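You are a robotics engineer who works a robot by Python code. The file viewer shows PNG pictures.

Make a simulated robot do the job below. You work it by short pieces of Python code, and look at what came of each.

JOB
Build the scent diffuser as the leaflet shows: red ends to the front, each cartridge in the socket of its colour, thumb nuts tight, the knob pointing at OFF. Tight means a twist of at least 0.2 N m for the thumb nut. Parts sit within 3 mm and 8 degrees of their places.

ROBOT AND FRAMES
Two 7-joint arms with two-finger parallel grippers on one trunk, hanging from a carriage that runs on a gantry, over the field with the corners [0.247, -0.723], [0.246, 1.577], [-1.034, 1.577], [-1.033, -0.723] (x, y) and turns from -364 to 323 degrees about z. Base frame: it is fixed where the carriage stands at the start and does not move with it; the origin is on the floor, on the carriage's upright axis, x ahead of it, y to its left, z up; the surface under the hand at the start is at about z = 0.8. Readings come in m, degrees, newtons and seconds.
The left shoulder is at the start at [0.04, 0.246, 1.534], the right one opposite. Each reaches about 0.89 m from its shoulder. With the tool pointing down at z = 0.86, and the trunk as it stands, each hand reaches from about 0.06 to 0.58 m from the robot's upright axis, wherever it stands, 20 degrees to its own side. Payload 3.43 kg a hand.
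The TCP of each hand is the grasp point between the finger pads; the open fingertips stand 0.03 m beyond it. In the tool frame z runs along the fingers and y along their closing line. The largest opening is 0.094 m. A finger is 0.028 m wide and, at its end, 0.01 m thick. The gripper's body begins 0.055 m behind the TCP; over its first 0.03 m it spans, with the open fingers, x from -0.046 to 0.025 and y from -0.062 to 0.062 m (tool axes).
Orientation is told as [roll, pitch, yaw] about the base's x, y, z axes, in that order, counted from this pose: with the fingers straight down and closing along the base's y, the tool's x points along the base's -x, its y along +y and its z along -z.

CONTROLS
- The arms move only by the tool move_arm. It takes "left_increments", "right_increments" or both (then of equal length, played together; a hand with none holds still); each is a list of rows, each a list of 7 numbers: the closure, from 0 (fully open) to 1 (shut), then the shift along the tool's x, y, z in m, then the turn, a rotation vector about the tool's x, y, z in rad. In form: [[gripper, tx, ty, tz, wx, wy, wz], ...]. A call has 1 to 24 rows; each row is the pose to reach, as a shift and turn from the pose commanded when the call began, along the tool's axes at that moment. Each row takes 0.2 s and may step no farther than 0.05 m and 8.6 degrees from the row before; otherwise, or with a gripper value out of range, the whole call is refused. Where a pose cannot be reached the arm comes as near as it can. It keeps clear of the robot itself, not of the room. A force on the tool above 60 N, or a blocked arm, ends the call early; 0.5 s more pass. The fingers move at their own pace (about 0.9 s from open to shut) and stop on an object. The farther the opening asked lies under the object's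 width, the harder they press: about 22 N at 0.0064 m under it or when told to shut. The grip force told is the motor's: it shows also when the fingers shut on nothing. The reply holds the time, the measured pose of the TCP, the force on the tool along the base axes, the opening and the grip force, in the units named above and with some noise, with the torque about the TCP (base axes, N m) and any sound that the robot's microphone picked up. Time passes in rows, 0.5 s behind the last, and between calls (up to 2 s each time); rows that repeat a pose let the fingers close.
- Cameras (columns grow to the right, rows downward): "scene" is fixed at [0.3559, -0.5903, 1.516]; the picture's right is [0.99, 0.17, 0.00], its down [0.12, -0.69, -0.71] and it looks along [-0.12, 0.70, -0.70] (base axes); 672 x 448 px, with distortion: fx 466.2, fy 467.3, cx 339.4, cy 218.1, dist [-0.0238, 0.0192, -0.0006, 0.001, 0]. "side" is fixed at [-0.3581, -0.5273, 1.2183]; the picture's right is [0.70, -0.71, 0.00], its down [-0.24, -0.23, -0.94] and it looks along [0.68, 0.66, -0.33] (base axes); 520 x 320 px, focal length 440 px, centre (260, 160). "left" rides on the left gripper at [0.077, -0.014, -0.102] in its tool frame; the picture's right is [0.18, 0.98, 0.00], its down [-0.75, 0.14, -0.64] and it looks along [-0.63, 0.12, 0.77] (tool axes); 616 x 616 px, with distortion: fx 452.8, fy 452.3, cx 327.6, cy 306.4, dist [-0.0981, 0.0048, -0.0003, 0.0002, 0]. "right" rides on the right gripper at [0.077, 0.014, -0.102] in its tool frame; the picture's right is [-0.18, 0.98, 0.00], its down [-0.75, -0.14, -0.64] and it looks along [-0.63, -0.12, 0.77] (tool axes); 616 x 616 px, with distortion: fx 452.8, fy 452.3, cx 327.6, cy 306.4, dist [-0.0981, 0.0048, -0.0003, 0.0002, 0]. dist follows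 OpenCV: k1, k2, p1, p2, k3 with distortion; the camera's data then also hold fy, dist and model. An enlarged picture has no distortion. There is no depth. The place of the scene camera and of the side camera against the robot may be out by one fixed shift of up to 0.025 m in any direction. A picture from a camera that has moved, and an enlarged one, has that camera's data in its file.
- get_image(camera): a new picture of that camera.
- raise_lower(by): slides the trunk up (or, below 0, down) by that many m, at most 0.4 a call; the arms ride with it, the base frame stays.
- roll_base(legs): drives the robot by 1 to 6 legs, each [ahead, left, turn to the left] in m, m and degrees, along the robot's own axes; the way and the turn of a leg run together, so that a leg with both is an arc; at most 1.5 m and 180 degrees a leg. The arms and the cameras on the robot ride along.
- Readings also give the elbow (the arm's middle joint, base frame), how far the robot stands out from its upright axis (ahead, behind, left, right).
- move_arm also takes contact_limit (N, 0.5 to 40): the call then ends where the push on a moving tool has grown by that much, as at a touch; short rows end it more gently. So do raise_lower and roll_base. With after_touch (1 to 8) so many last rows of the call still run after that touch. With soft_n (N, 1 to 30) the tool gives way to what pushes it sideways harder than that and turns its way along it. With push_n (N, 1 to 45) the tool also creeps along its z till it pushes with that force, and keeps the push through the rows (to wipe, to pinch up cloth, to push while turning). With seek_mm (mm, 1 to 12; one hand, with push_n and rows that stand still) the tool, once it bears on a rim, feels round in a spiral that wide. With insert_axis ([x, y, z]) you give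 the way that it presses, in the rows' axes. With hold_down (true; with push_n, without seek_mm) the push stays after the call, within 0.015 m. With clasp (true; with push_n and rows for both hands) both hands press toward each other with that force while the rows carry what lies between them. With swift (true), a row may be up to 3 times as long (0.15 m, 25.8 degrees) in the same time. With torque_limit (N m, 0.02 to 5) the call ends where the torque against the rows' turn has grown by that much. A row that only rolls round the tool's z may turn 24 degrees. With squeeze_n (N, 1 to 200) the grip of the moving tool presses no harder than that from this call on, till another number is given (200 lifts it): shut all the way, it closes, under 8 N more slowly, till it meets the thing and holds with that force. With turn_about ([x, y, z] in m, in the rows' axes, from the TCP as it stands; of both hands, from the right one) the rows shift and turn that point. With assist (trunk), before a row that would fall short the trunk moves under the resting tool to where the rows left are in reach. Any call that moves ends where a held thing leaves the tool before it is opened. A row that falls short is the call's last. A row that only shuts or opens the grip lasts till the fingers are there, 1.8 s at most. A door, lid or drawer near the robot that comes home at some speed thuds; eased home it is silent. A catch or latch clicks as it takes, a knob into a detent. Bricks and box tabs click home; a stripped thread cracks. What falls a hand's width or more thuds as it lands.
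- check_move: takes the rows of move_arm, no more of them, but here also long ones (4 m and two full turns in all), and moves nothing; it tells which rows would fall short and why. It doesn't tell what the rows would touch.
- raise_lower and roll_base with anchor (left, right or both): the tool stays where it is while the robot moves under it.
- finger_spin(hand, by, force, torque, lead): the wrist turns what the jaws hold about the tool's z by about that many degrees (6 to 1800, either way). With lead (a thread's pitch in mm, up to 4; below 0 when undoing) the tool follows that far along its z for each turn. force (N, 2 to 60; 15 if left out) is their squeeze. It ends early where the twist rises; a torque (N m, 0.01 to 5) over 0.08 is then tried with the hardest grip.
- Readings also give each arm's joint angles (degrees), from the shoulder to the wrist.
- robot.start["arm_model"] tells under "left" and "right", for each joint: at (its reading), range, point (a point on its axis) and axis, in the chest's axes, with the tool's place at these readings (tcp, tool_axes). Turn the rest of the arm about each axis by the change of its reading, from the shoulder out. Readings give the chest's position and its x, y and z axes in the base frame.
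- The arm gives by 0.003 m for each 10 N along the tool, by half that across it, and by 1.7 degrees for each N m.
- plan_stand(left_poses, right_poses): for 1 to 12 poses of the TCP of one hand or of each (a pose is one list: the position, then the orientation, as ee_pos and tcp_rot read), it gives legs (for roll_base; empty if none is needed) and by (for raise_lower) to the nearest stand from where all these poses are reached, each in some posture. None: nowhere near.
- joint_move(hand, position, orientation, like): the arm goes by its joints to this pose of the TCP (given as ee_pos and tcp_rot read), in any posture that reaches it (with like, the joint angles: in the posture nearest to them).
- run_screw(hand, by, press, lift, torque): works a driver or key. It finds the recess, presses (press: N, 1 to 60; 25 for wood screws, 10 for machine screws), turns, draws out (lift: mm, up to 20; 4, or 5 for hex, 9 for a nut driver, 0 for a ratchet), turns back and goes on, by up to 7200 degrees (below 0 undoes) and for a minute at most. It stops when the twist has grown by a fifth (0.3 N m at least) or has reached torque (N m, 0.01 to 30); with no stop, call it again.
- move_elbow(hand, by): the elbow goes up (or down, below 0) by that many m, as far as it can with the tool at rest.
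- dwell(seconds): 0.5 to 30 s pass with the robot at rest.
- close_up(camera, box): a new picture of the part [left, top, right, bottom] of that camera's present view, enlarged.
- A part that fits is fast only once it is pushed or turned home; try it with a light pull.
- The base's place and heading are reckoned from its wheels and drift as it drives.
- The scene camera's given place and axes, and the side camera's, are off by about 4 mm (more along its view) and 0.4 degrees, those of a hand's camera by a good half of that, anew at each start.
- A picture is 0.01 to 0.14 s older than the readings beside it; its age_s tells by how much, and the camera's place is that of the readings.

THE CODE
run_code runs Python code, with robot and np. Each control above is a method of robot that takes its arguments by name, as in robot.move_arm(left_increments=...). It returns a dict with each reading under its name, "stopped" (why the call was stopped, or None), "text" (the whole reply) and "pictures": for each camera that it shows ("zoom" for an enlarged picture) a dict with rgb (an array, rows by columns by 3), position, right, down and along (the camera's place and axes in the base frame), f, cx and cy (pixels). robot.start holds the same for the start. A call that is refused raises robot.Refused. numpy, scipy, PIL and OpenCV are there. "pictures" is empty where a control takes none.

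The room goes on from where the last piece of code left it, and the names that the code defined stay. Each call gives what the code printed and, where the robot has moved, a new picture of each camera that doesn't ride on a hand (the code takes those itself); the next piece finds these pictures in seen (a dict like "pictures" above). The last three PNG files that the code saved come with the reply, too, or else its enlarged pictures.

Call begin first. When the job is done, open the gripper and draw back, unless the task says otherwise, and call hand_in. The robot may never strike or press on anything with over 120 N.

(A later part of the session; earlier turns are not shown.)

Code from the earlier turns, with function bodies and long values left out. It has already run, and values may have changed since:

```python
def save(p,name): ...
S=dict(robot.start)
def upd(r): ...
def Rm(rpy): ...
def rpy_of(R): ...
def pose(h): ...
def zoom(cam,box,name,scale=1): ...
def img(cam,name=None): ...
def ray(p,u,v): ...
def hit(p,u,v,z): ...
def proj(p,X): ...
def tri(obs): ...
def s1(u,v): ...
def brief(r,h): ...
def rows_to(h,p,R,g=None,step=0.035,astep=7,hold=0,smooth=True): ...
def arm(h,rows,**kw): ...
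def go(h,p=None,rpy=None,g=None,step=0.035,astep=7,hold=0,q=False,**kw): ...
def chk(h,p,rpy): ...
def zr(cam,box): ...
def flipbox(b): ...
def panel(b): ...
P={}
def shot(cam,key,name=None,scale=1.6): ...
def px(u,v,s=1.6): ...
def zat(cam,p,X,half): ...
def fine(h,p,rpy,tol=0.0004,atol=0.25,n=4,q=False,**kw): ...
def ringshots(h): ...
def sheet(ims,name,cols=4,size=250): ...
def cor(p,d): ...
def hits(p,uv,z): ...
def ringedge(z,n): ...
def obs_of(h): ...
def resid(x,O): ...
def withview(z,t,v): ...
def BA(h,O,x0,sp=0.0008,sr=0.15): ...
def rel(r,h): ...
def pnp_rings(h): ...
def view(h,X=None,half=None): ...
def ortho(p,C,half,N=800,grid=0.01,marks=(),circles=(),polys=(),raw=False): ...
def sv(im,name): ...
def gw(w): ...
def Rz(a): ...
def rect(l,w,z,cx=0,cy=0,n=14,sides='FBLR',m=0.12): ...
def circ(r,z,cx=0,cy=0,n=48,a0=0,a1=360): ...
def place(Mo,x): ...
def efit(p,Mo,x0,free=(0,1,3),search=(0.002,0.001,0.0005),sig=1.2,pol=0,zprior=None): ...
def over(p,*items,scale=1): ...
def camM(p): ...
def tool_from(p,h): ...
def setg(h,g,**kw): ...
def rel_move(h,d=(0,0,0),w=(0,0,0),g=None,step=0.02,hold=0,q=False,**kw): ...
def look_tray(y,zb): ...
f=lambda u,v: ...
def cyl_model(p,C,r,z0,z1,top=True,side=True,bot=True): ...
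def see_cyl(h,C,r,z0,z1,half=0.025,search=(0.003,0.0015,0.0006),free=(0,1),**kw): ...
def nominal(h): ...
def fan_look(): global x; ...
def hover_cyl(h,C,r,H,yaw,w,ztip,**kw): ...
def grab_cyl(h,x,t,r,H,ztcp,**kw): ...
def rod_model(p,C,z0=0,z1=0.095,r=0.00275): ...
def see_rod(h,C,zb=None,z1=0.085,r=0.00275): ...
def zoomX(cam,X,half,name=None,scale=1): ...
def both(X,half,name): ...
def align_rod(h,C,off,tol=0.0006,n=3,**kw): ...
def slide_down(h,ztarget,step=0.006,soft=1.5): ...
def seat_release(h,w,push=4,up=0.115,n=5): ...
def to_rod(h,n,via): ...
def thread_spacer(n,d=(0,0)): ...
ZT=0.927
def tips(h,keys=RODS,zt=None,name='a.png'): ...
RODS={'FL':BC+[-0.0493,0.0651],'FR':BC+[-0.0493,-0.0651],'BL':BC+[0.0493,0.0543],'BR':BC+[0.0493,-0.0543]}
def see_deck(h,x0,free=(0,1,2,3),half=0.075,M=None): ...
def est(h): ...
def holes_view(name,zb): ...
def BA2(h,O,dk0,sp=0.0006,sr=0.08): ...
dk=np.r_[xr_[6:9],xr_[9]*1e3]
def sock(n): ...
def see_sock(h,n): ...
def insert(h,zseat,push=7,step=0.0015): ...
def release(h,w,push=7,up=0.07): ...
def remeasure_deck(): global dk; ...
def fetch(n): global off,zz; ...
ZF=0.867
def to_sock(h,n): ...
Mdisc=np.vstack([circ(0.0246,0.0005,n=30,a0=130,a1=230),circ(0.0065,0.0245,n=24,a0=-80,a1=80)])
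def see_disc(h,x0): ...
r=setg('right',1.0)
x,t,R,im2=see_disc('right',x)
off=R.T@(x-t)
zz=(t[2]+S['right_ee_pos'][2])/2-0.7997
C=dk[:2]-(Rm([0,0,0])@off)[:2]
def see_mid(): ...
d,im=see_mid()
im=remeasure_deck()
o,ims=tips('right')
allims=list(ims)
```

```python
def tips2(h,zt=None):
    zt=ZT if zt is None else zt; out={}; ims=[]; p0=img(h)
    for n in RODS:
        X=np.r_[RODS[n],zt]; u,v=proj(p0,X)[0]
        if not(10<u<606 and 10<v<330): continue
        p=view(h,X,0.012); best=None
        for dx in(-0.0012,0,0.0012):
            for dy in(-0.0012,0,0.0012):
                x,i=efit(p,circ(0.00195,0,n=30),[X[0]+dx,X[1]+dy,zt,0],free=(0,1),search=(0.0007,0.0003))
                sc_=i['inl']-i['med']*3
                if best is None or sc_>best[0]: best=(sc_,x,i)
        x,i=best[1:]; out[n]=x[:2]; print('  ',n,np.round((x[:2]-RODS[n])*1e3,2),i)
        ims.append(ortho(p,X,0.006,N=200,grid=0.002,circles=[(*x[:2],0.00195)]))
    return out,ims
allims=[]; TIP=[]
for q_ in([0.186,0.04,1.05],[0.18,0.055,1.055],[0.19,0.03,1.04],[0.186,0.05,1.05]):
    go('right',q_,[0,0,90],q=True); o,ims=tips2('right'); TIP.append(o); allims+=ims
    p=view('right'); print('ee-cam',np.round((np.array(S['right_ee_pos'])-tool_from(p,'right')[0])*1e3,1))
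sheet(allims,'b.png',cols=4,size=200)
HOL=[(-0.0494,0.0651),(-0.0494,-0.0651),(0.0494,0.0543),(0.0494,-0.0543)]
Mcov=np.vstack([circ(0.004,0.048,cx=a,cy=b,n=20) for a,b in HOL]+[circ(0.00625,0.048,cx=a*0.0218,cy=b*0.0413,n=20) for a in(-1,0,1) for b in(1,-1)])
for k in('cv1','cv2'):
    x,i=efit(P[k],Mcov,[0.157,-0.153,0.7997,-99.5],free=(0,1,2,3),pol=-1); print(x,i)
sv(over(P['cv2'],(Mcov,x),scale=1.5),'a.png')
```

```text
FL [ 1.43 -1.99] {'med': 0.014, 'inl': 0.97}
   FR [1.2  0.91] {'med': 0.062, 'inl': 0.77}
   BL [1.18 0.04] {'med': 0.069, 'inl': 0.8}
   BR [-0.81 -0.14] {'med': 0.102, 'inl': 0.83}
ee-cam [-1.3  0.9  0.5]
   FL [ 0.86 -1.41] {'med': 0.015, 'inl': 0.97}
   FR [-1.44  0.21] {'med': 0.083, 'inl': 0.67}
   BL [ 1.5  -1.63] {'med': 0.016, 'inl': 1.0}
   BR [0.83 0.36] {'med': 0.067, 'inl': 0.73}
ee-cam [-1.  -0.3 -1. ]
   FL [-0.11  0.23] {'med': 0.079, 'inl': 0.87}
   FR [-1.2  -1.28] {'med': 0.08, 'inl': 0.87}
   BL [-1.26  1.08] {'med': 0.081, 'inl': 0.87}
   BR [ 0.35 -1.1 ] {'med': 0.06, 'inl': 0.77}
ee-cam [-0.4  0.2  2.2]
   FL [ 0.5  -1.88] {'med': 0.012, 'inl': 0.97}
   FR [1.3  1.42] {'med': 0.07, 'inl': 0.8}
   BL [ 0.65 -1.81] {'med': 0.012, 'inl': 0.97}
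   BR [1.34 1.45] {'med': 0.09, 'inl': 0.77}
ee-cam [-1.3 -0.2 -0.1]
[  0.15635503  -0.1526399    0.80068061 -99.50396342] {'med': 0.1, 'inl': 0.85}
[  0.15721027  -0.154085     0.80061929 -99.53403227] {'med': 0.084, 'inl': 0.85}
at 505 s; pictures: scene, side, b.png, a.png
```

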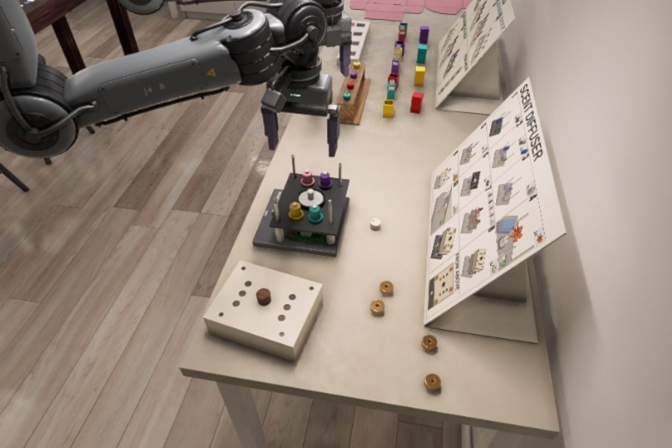

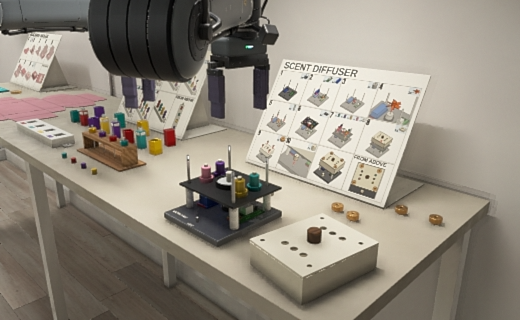

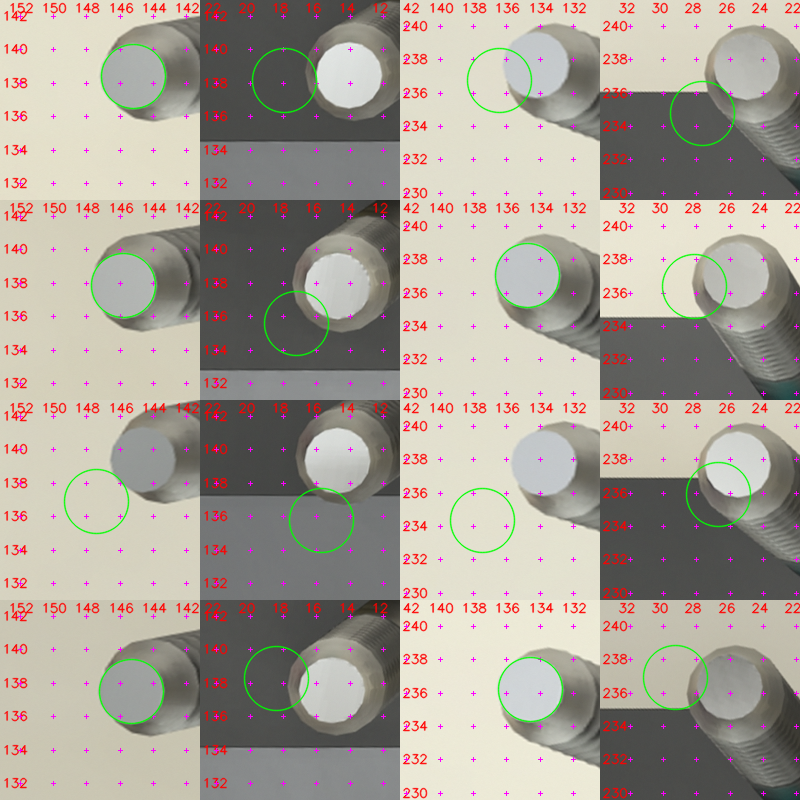

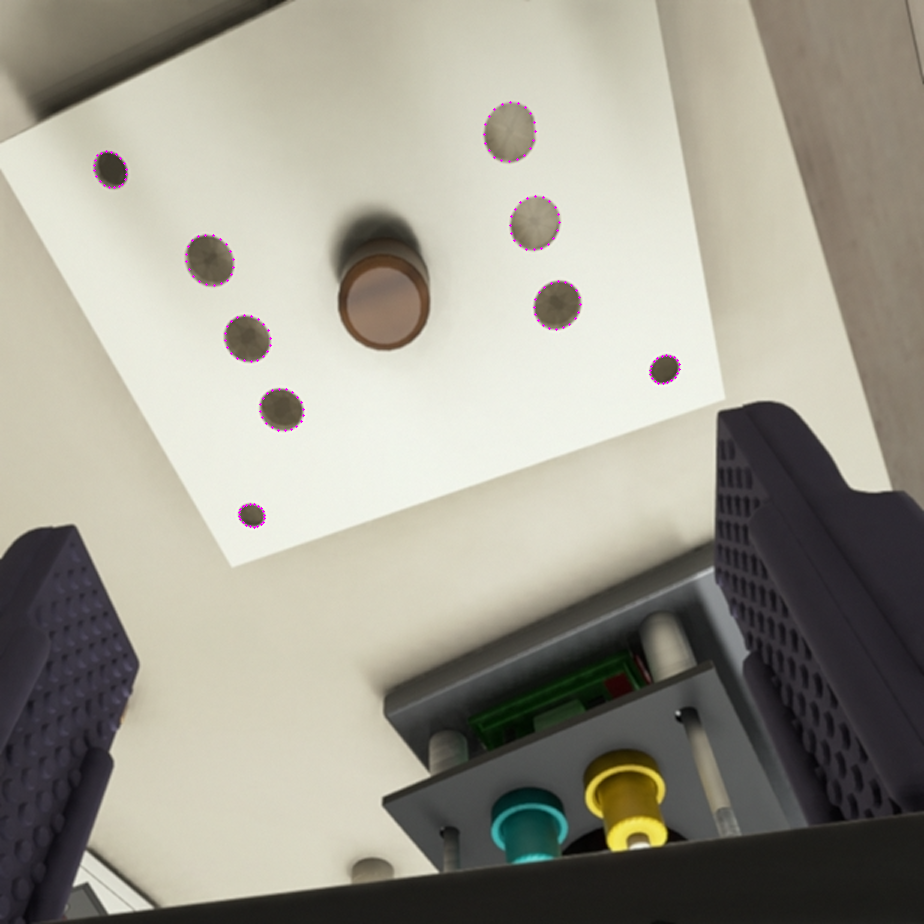

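```python
def see_cov(h,x0,free=(0,1,2,3)):
    p=view(h,np.array(x0[:3])+[0,0,0.048],0.08); x,i=efit(p,Mcov,x0,free=(0,1,3),pol=-1,search=(0.003,0.0015)); x,i=efit(p,Mcov,x,free=free,pol=-1,search=(0.001,0.0005)); t,R=tool_from(p,h)
    print('cover',np.round(x,4),i,'tool',np.round(t,4),'cover-tool',np.round((x[:3]-t)*1e3,1),np.round(rpy_of(R),2),'dyaw',round(x[3]-rpy_of(R)[2],2))
    return x,t,R,over(p,(Mcov,x),scale=1.5),p
go('right',[0.157,-0.153,1.0],[0,0,-9.5],g=gw(0.04),q=True)
go('right',[0.157,-0.153,0.915],[0,0,-9.5],step=0.02,q=True)
x,t,R,im,p=see_cov('right',[0.1568,-0.1533,0.8003,-99.5]); d=x[:3]-t
rel_move('right',[d[0],d[1],-0.012],step=0.006,q=True)
rel_move('right',[0,0,0.882-S['right_ee_pos'][2]],step=0.004,contact_limit=3)
x,t,R,im,p=see_cov('right',x); d=x[:3]-t
if np.linalg.norm(d[:2])>0.0008: rel_move('right',[d[0]*.8,d[1]*.8,0],q=True)
r=setg('right',1.0,squeeze_n=200); brief(r,'right')
x,t,R,im,p=see_cov('right',x); sv(im,'a.png')
rel_move('right',[0,0,0.015],step=0.004,hold=2); print(S['right_mean force'])
x,t,R,im,p=see_cov('right',x+[0,0,0.015,0]); sv(im,'b.png')
both([0.157,-0.153,0.84],0.08,'c.png')
```

```text
cover [  0.1566  -0.1532   0.8007 -99.5676] {'med': 0.071, 'inl': 0.58} tool [ 0.1599 -0.1515  0.9147] cover-tool [  -3.3   -1.7 -114.1] [ 0.12 -0.2  -9.45] dyaw -90.12
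right pos [0.1569, -0.1547, 0.8847] rot [0.0, -0.2, -9.4] F [0.0, -0.1, -0.3] T [-0.03, 0.01, 0.03] w 0.0397 gf 0.0 stop None t 512.3
cover [  0.1563  -0.1524   0.8001 -99.4179] {'med': 0.047, 'inl': 0.59} tool [ 0.1578 -0.1534  0.8849] cover-tool [ -1.5   1.  -84.8] [ 0.09 -0.24 -9.32] dyaw -90.1
right pos [0.1545, -0.1544, 0.8857] rot [0.1, -0.3, -9.4] F [0.3, -0.7, 0.2] T [0.09, -0.05, 0.04] w 0.0233 gf 22.2 stop None t 513.7
cover [  0.1568  -0.1544   0.7994 -99.5822] {'med': 0.076, 'inl': 0.56} tool [ 0.1569 -0.1541  0.8844] cover-tool [ -0.   -0.3 -85. ] [ 0.03 -0.28 -9.44] dyaw -90.14
right pos [0.153, -0.1556, 0.8987] rot [0.0, -0.2, -9.4] F [0.4, 0.6, -1.1] T [-0.03, 0.02, 0.01] w 0.0233 gf 22.0 stop None t 515.0
[0.01, 0.43, -1.76]
cover [  0.1542  -0.1531   0.8145 -99.5847] {'med': 0.079, 'inl': 0.54} tool [ 0.1541 -0.1528  0.8996] cover-tool [  0.1  -0.3 -85.1] [ 0.11 -0.31 -9.46] dyaw -90.13
at 515 s; pictures: scene, side, a.png, b.png, c.png
```

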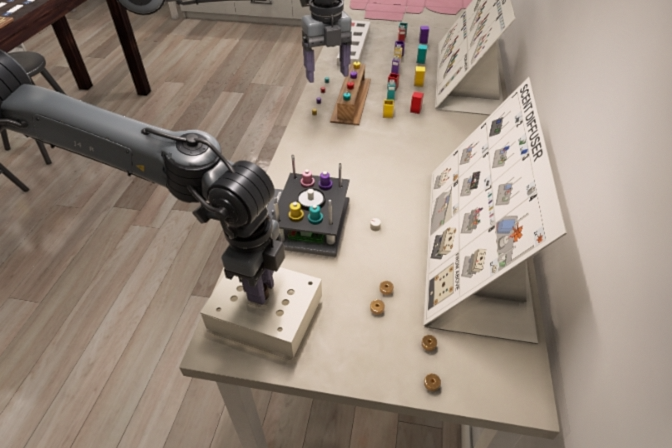

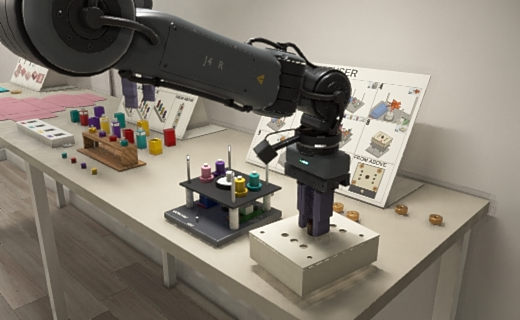

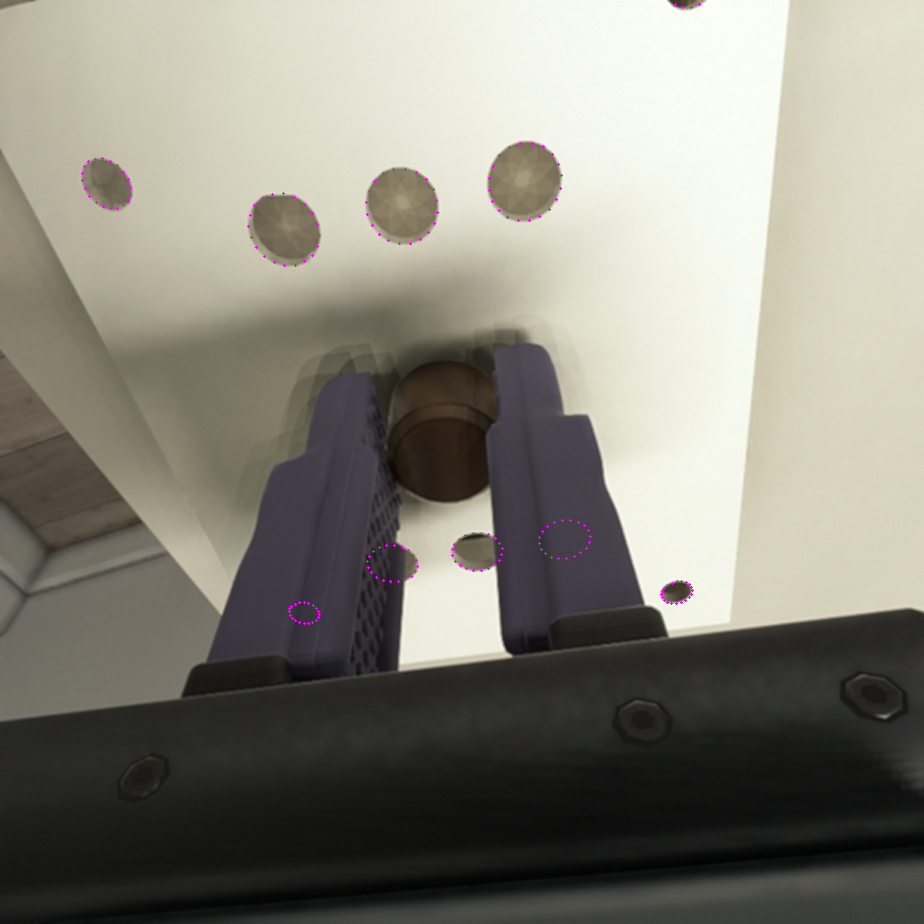

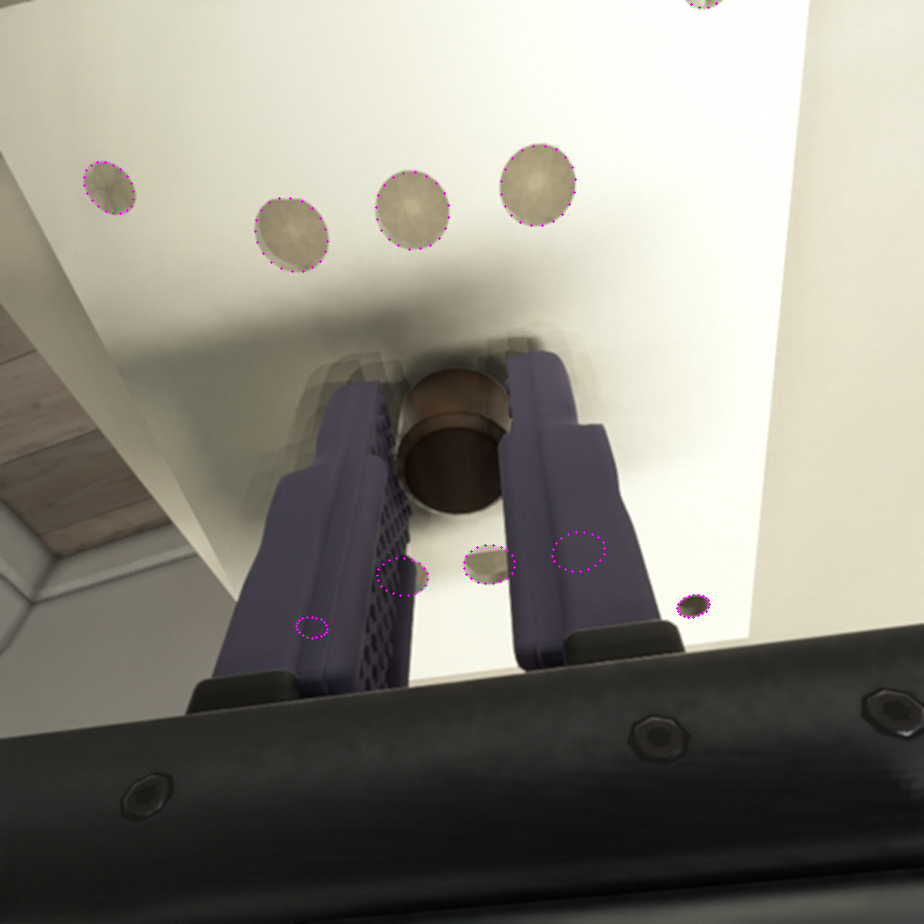

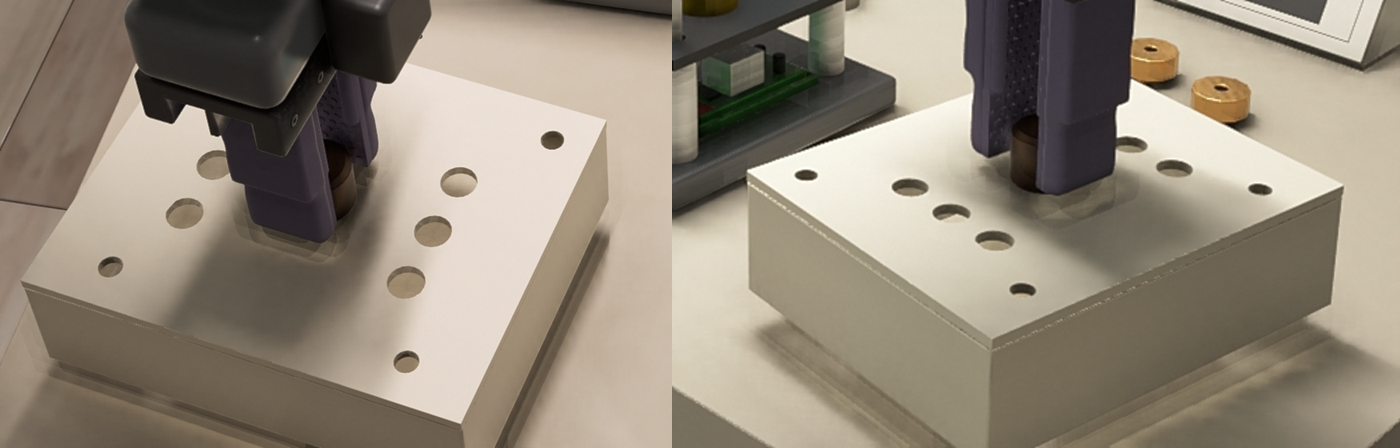

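```python
go('right',[0.157,-0.153,0.94],[0,0,-9.5],step=0.012,q=True)
go('right',[0.157,-0.153,0.95],[0,0,90.13],astep=4.5,q=True)
go('right',[0.16,-0.15,1.035],[0,0,90.13],step=0.015)
x,t,R,im,p=see_cov('right',[0.16,-0.15,0.95,0])
assert S['right_ee_pos'][2]>1.028
go('right',[0.187,0.080,1.035],[0,0,90.13],step=0.02)
x,t,R,im,p=see_cov('right',[0.187,0.08,0.95,0]); sv(im,'a.png')
both([0.187,0.08,0.93],0.09,'c.png')
```

```text
right pos [0.1613, -0.1491, 1.0353] rot [0.0, 0.0, 90.2] F [1.1, 0.2, -1.6] T [0.05, -0.01, 0.0] w 0.0233 gf 22.1 stop None t 522.6
cover [ 0.1608 -0.1482  0.9503  0.1331] {'med': 0.097, 'inl': 0.39} tool [ 0.1604 -0.1483  1.0358] cover-tool [  0.5   0.1 -85.5] [7.000e-02 5.000e-02 9.016e+01] dyaw -90.03
right pos [0.1874, 0.0808, 1.0346] rot [0.1, -0.2, 90.1] F [-0.8, 0.0, -1.2] T [-0.01, 0.02, -0.02] w 0.0233 gf 22.0 stop None t 525.4
cover [ 0.1878  0.08    0.9501 -0.0663] {'med': 0.077, 'inl': 0.51} tool [0.1874 0.0799 1.0352] cover-tool [  0.4   0.  -85.2] [ 6.000e-02 -1.800e-01  9.004e+01] dyaw -90.1
at 525 s; pictures: scene, side, a.png, c.png
```

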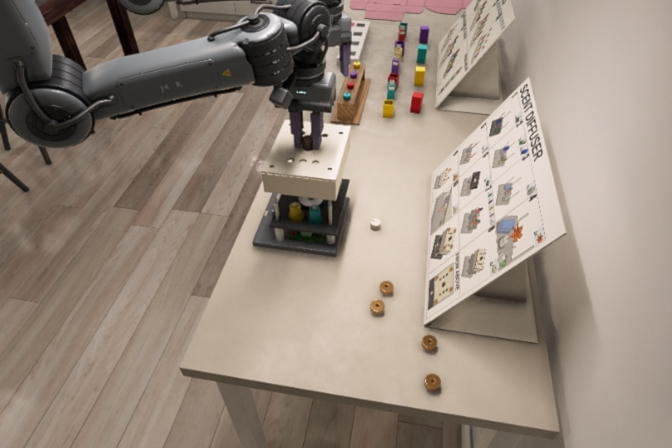

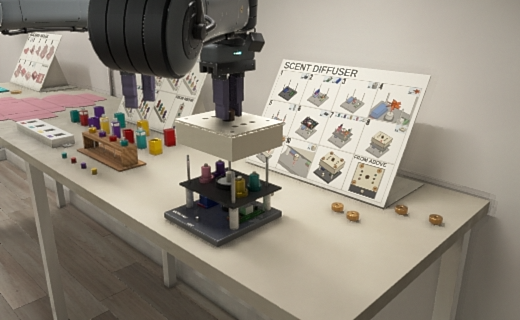

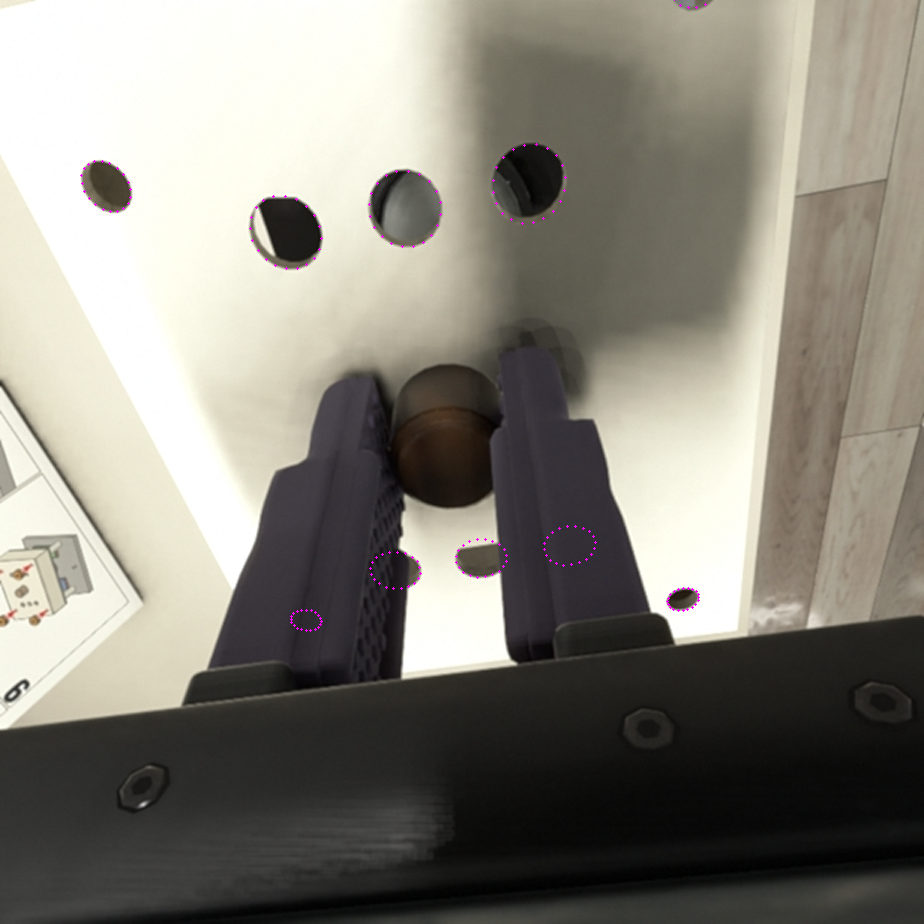

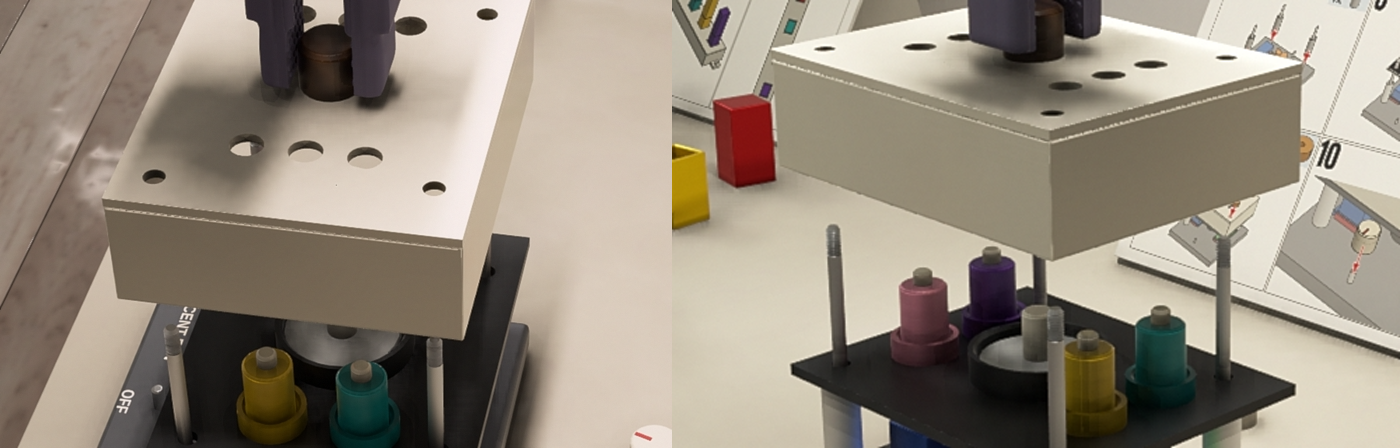

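```python
rel_move('right',[0,0,-0.065],step=0.004,contact_limit=3)
x,t,R,im,p=see_cov('right',[0.187,0.08,0.885,0])
def cov_holes(name):
    ims=[]
    for n in('BR',):
        X=np.r_[RODS[n]+[0.0015,-0.002],ZT]; p=view('right',X,0.012); ims.append(ortho(p,X,0.009,N=448,grid=0.003))
    for n in('FR','BR','FL','BL'):
        z=zoomX('scene',np.r_[RODS[n],ZT],0.012); ims.append(z['rgb'][:,112:560])
    sheet(ims,name,cols=5,size=360)
cov_holes('a.png'); both([0.187,0.08,0.90],0.09,'c.png')
```

```text
right pos [0.1878, 0.0784, 0.9719] rot [0.0, -0.3, 90.0] F [0.4, 0.5, -2.5] T [0.0, 0.01, -0.03] w 0.0233 gf 22.4 stop None t 529.1
cover [ 0.1878  0.0796  0.886  -0.1256] {'med': 0.07, 'inl': 0.54} tool [0.1874 0.0795 0.9712] cover-tool [  0.3   0.1 -85.2] [ 0.14 -0.33 90.03] dyaw -90.15
at 529 s; pictures: scene, side, a.png, c.png
```

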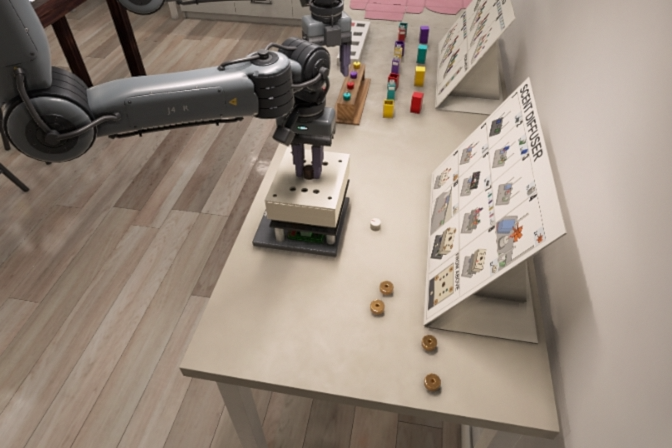

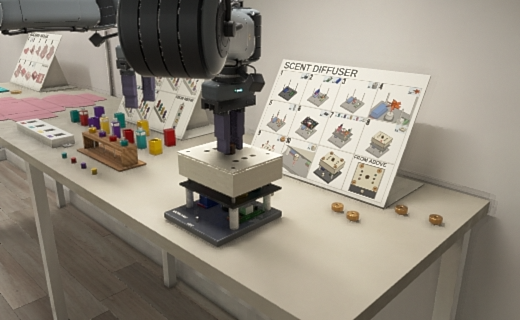

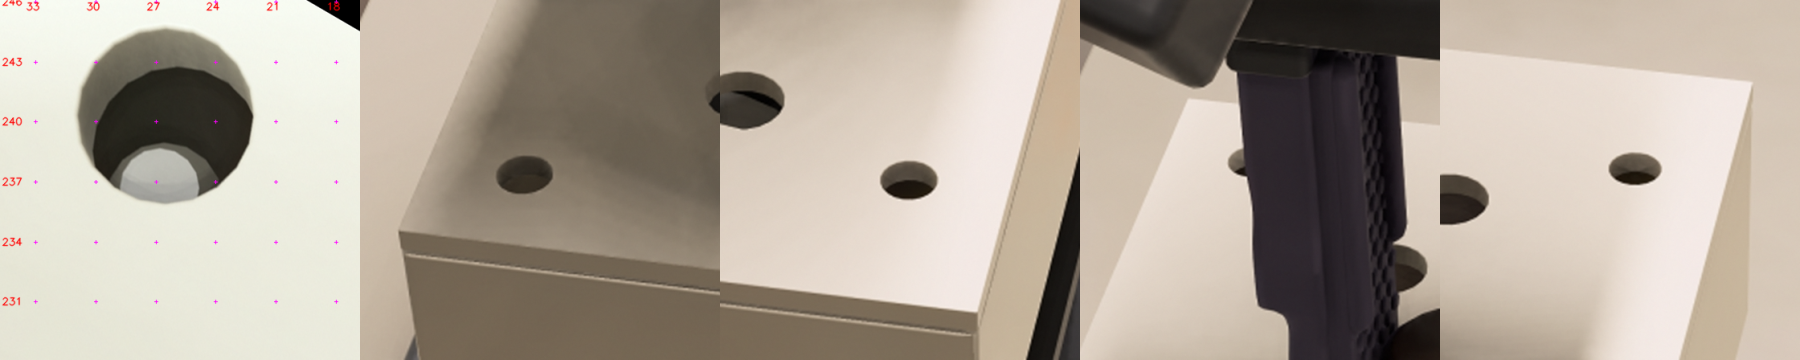

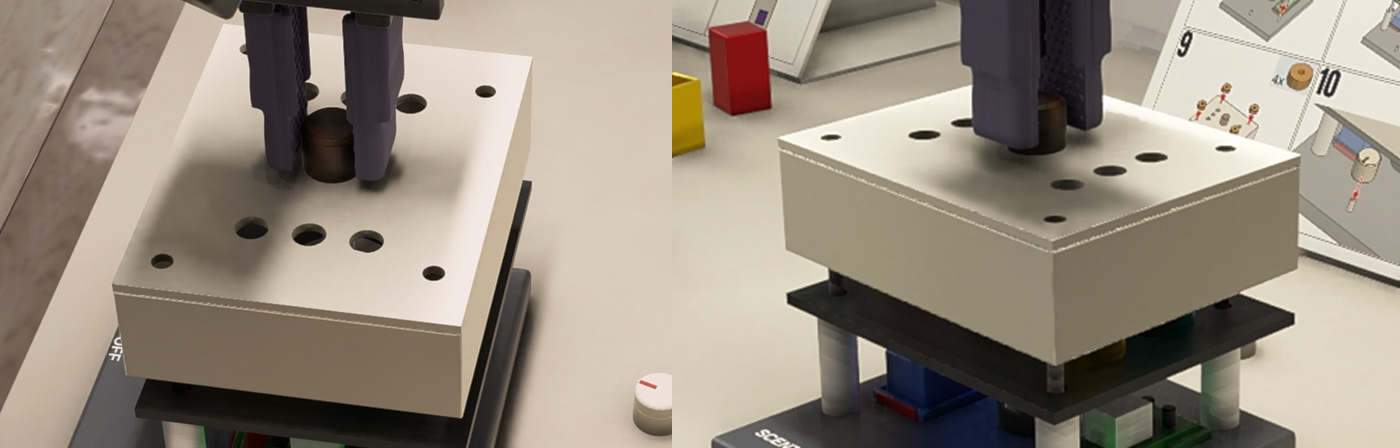

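```python
rel_move('right',[-0.0005,0.0011,0],q=True)
r=rel_move('right',[0,0,-0.017],step=0.0015,contact_limit=3)
cov_holes('a.png'); both([0.187,0.08,0.90],0.09,'c.png')
```

```text
right pos [0.1861, 0.08, 0.9542] rot [0.1, -0.2, 90.1] F [0.3, 0.5, -2.4] T [0.02, 0.0, 0.02] w 0.0233 gf 22.3 stop None t 532.4
at 532 s; pictures: scene, side, a.png, c.png
```

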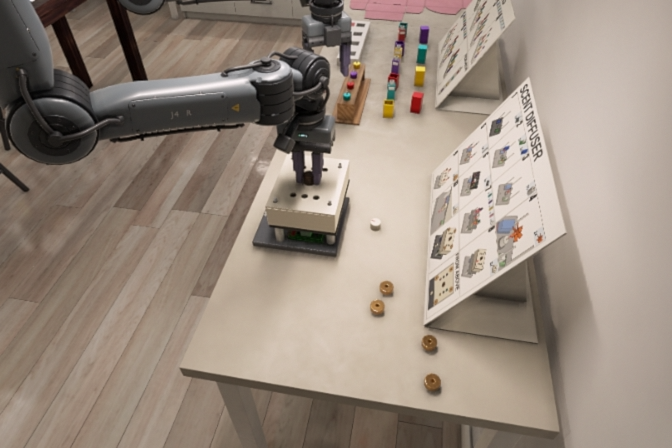

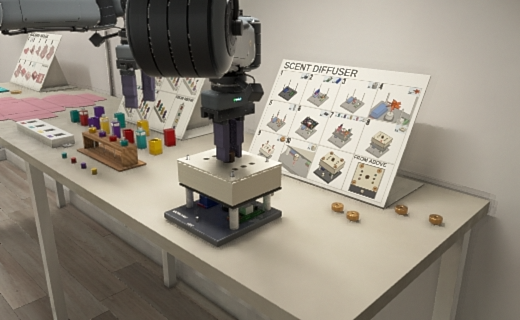

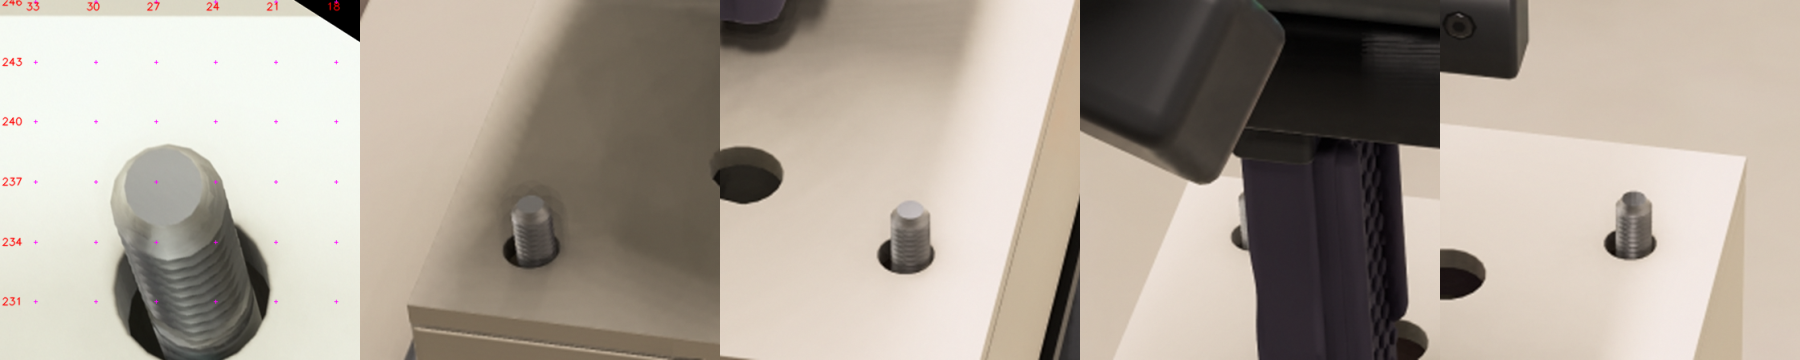

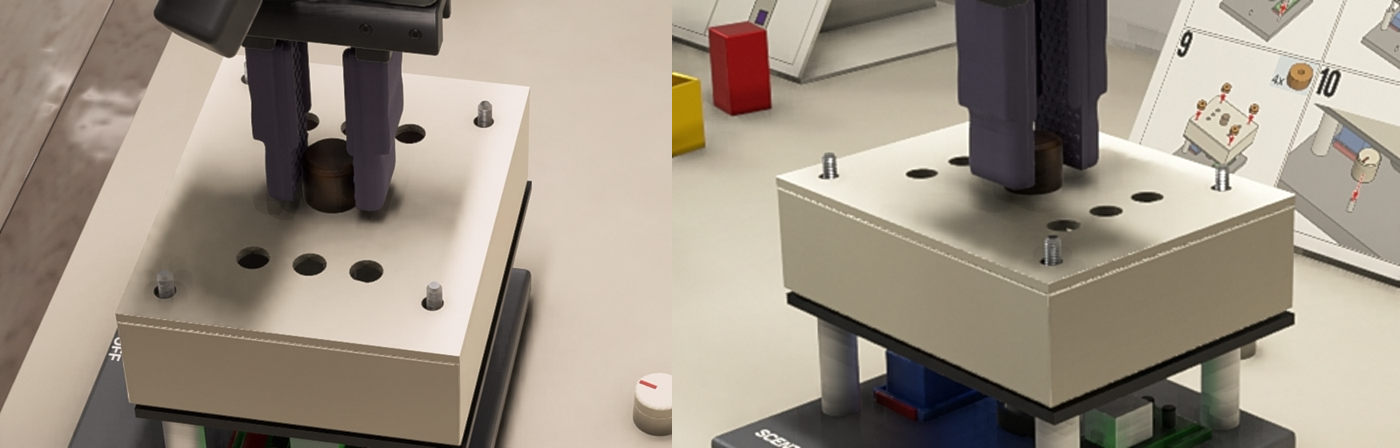

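```python
rel_move('right',[0.0005,0,0],q=True)
r=arm('right',[[1,0,0,0,0,0,0]]*6,push_n=5,soft_n=1.0); brief(r,'right')
release('right',0.040,push=5,up=0.06)
x,t,R,im,p=see_cov('right',[0.187,0.08,0.867,0]); cv=x.copy()
both([0.187,0.08,0.88],0.09,'c.png')
go('right',[0.30,-0.05,1.0],[0,0,45],q=True)
go('right',[0.352,-0.083,0.92],[0,0,0],g=gw(0.06))
p=view('right',[0.352,-0.083,0.805],0.042); P['n12']=p
sv(np.hstack([ortho(p,[0.352,-0.083,z_],0.042,N=840,grid=0.005) for z_ in(0.7997,0.8105)]),'a.png')
```

```text
right pos [0.1877, 0.0811, 0.9513] rot [0.0, -0.3, 90.1] F [0.0, -0.5, 1.0] T [-0.06, -0.08, -0.06] w 0.0233 gf 22.5 stop None t 534.0
cover [ 0.1854  0.0805  0.8677 -0.0473] {'med': 0.064, 'inl': 0.57} tool [0.1852 0.0798 1.0114] cover-tool [ 1.000e-01  7.000e-01 -1.437e+02] [ 0.17 -0.43 90.12] dyaw -90.16
right pos [0.3514, -0.0817, 0.9213] rot [-0.1, -0.2, -0.3] F [-0.2, -0.7, 1.0] T [-0.02, 0.01, -0.04] w 0.0601 gf 0.1 stop None t 541.3
at 541 s; pictures: scene, side, c.png, a.png
```

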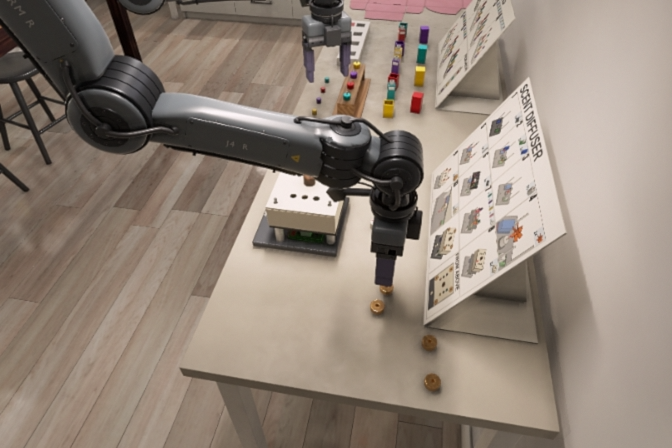

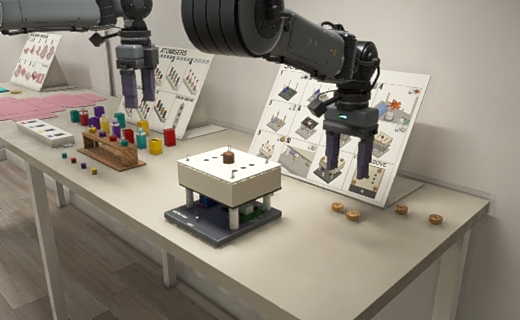

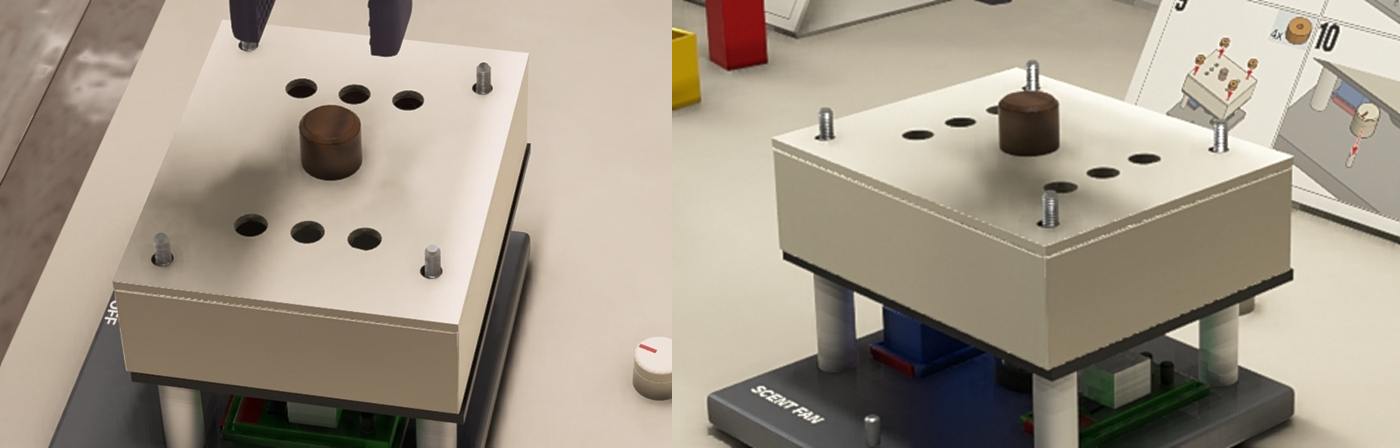

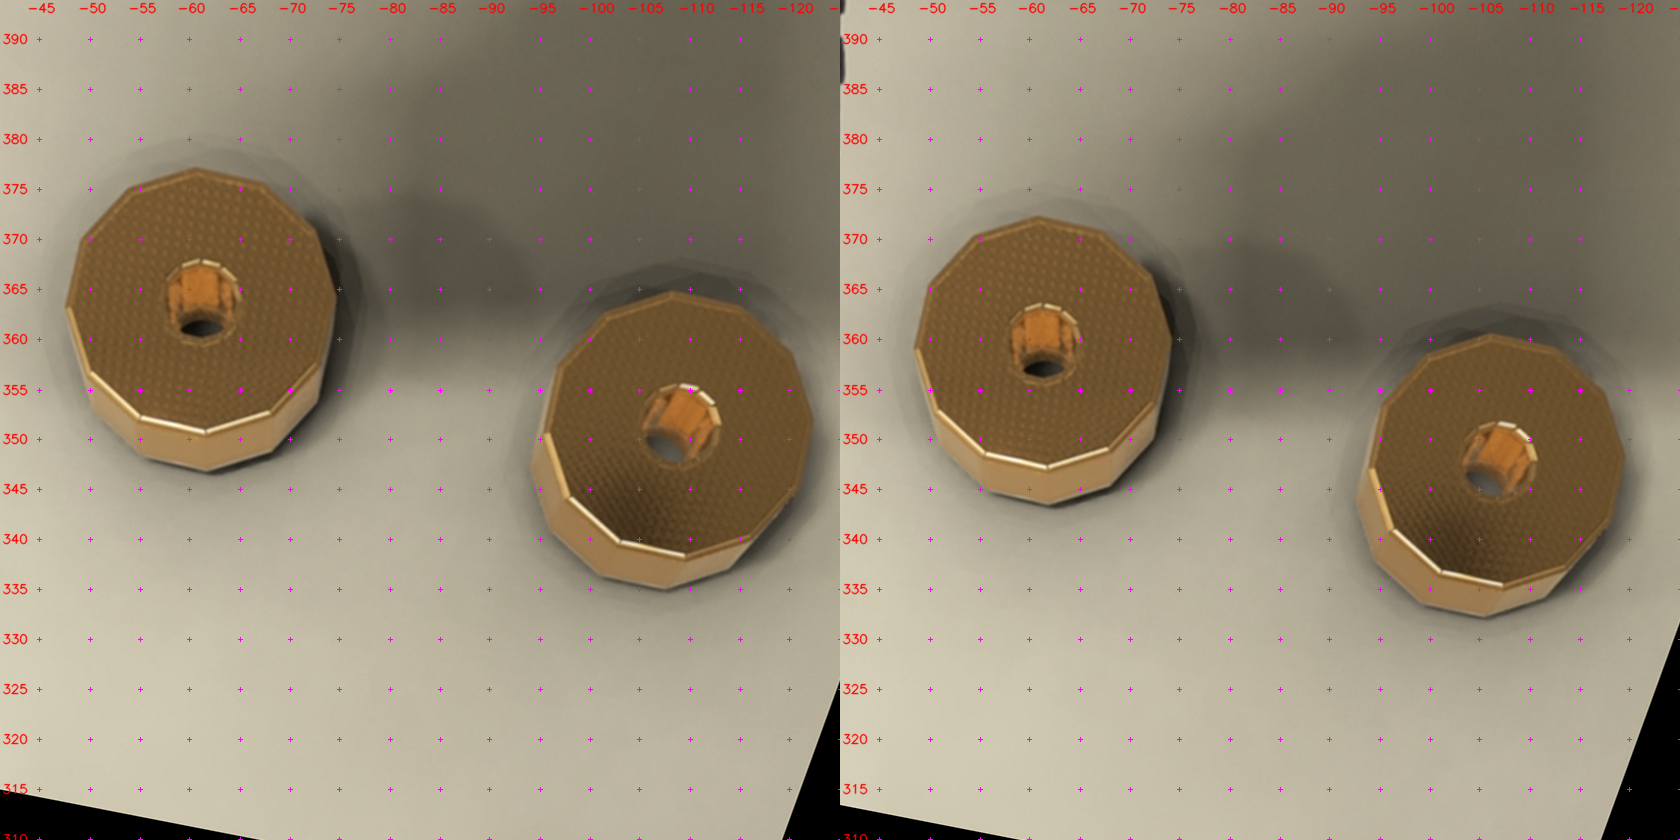

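```python
HN=0.0108
def poly(n,rv,z,k=4):
    out=[]
    for j in range(n):
        a0,a1=np.radians(360/n*j),np.radians(360/n*(j+1)); A=rv*np.array([np.cos(a0),np.sin(a0)]); B=rv*np.array([np.cos(a1),np.sin(a1)]); T=(B-A)/np.linalg.norm(B-A)
        for s in np.linspace(0.2,0.8,k): out.append([*(A+s*(B-A)),z,*T,0])
    return np.array(out)
def nut_model(p,C,yaw):
    v=np.array(p['position'][:2])-np.array(C[:2]); v/=np.linalg.norm(v); v=Rz(-yaw)[:2,:2]@v
    top=poly(12,0.0129,HN-0.0003); bot=poly(12,0.0129,0.0004)
    nt=np.c_[top[:,4],-top[:,3]]@v
    return np.vstack([top[nt<-0.05],bot[nt>0.3]])
def see_nut(h,x0,free=(0,1,3)):
    x0=np.array(x0,float); p=view(h,x0[:3]+[0,0,0.006],0.022); Mo=nut_model(p,x0,x0[3])
    x,i=efit(p,Mo,x0,free=(0,1),search=(0.003,0.0015)); x,i=efit(p,Mo,x,free=free,search=(0.0008,0.0005,0.0004)); t,R=tool_from(p,h)
    print('nut',np.round(x,4),i,'tool',np.round(t,4),'nut-tool',np.round((x[:3]-t)*1e3,1),np.round(rpy_of(R),1))
    return x,t,R,over(p,(Mo,x))
def grab_nut(h,x0,yaw,w=0.036,ztcp=0.8322):
    go(h,[*x0[:2],0.895],[0,0,yaw],g=gw(w),q=True)
    go(h,[*x0[:2],0.855],[0,0,yaw],step=0.015,q=True)
    x,t,R,im=see_nut(h,x0); d=x[:3]-t
    dy=(x[3]+15-rpy_of(R)[2]+15)%30-15; print('turn',round(dy,1))
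    rel_move(h,[d[0],d[1],-0.008],w=[0,0,dy],step=0.008,q=True)
    rel_move(h,[0,0,ztcp+0.0012-S[h+'_ee_pos'][2]],step=0.003,contact_limit=3,q=True)
    x,t,R,im=see_nut(h,x); d=x[:3]-t; dz=ztcp-(t[2]+S[h+'_ee_pos'][2])/2
    if np.linalg.norm(d[:2])>0.0006 or abs(dz)>0.0007: rel_move(h,[d[0]*.8,d[1]*.8,dz*.8],q=True)
    x,t,R,im=see_nut(h,x); d=x[:3]-t
    if np.linalg.norm(d[:2])>0.0008: rel_move(h,[d[0]*.7,d[1]*.7,0],q=True)
    r=setg(h,1.0); brief(r,h)
    x,t,R,im2=see_nut(h,x); off=R.T@(x[:3]-t); zz=(t[2]+S[h+'_ee_pos'][2])/2-0.7997
    print('off',np.round(off*1e3,2),'zz',round(zz*1e3,1)); return off,zz,np.hstack([im,im2])
off,zz,im=grab_nut('right',[0.3595,-0.0614,0.7997,2.2],17.2); sv(im,'a.png')
```

```text
nut [ 0.3586 -0.0616  0.7997  2.2037] {'med': 0.038, 'inl': 1.0} tool [ 0.3604 -0.0604  0.8553] nut-tool [ -1.9  -1.2 -55.6] [ 0.2 -0.2 16.9]
turn 0.3
nut [ 0.3604 -0.0623  0.7997  2.0446] {'med': 0.113, 'inl': 0.86} tool [ 0.3609 -0.0632  0.8335] nut-tool [ -0.6   0.9 -33.8] [ 0.1 -0.3 17.4]
nut [ 0.3596 -0.0603  0.7997  2.1354] {'med': 0.039, 'inl': 1.0} tool [ 0.3608 -0.0612  0.8317] nut-tool [ -1.2   0.9 -32. ] [ 0.2 -0.2 17.4]
right pos [0.3579, -0.0628, 0.8324] rot [0.1, -0.2, 17.5] F [-0.4, 0.1, -0.4] T [-0.01, -0.01, 0.01] w 0.0239 gf 22.3 stop None t 547.3
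nut [ 0.3581 -0.0621  0.7997  2.1519] {'med': 0.091, 'inl': 0.82} tool [ 0.3574 -0.0615  0.8324] nut-tool [  0.6  -0.6 -32.7] [ 0.1 -0.2 17.5]
off [-0.3  -0.82 32.65] zz 32.7
at 547 s; pictures: scene, side, a.png
```

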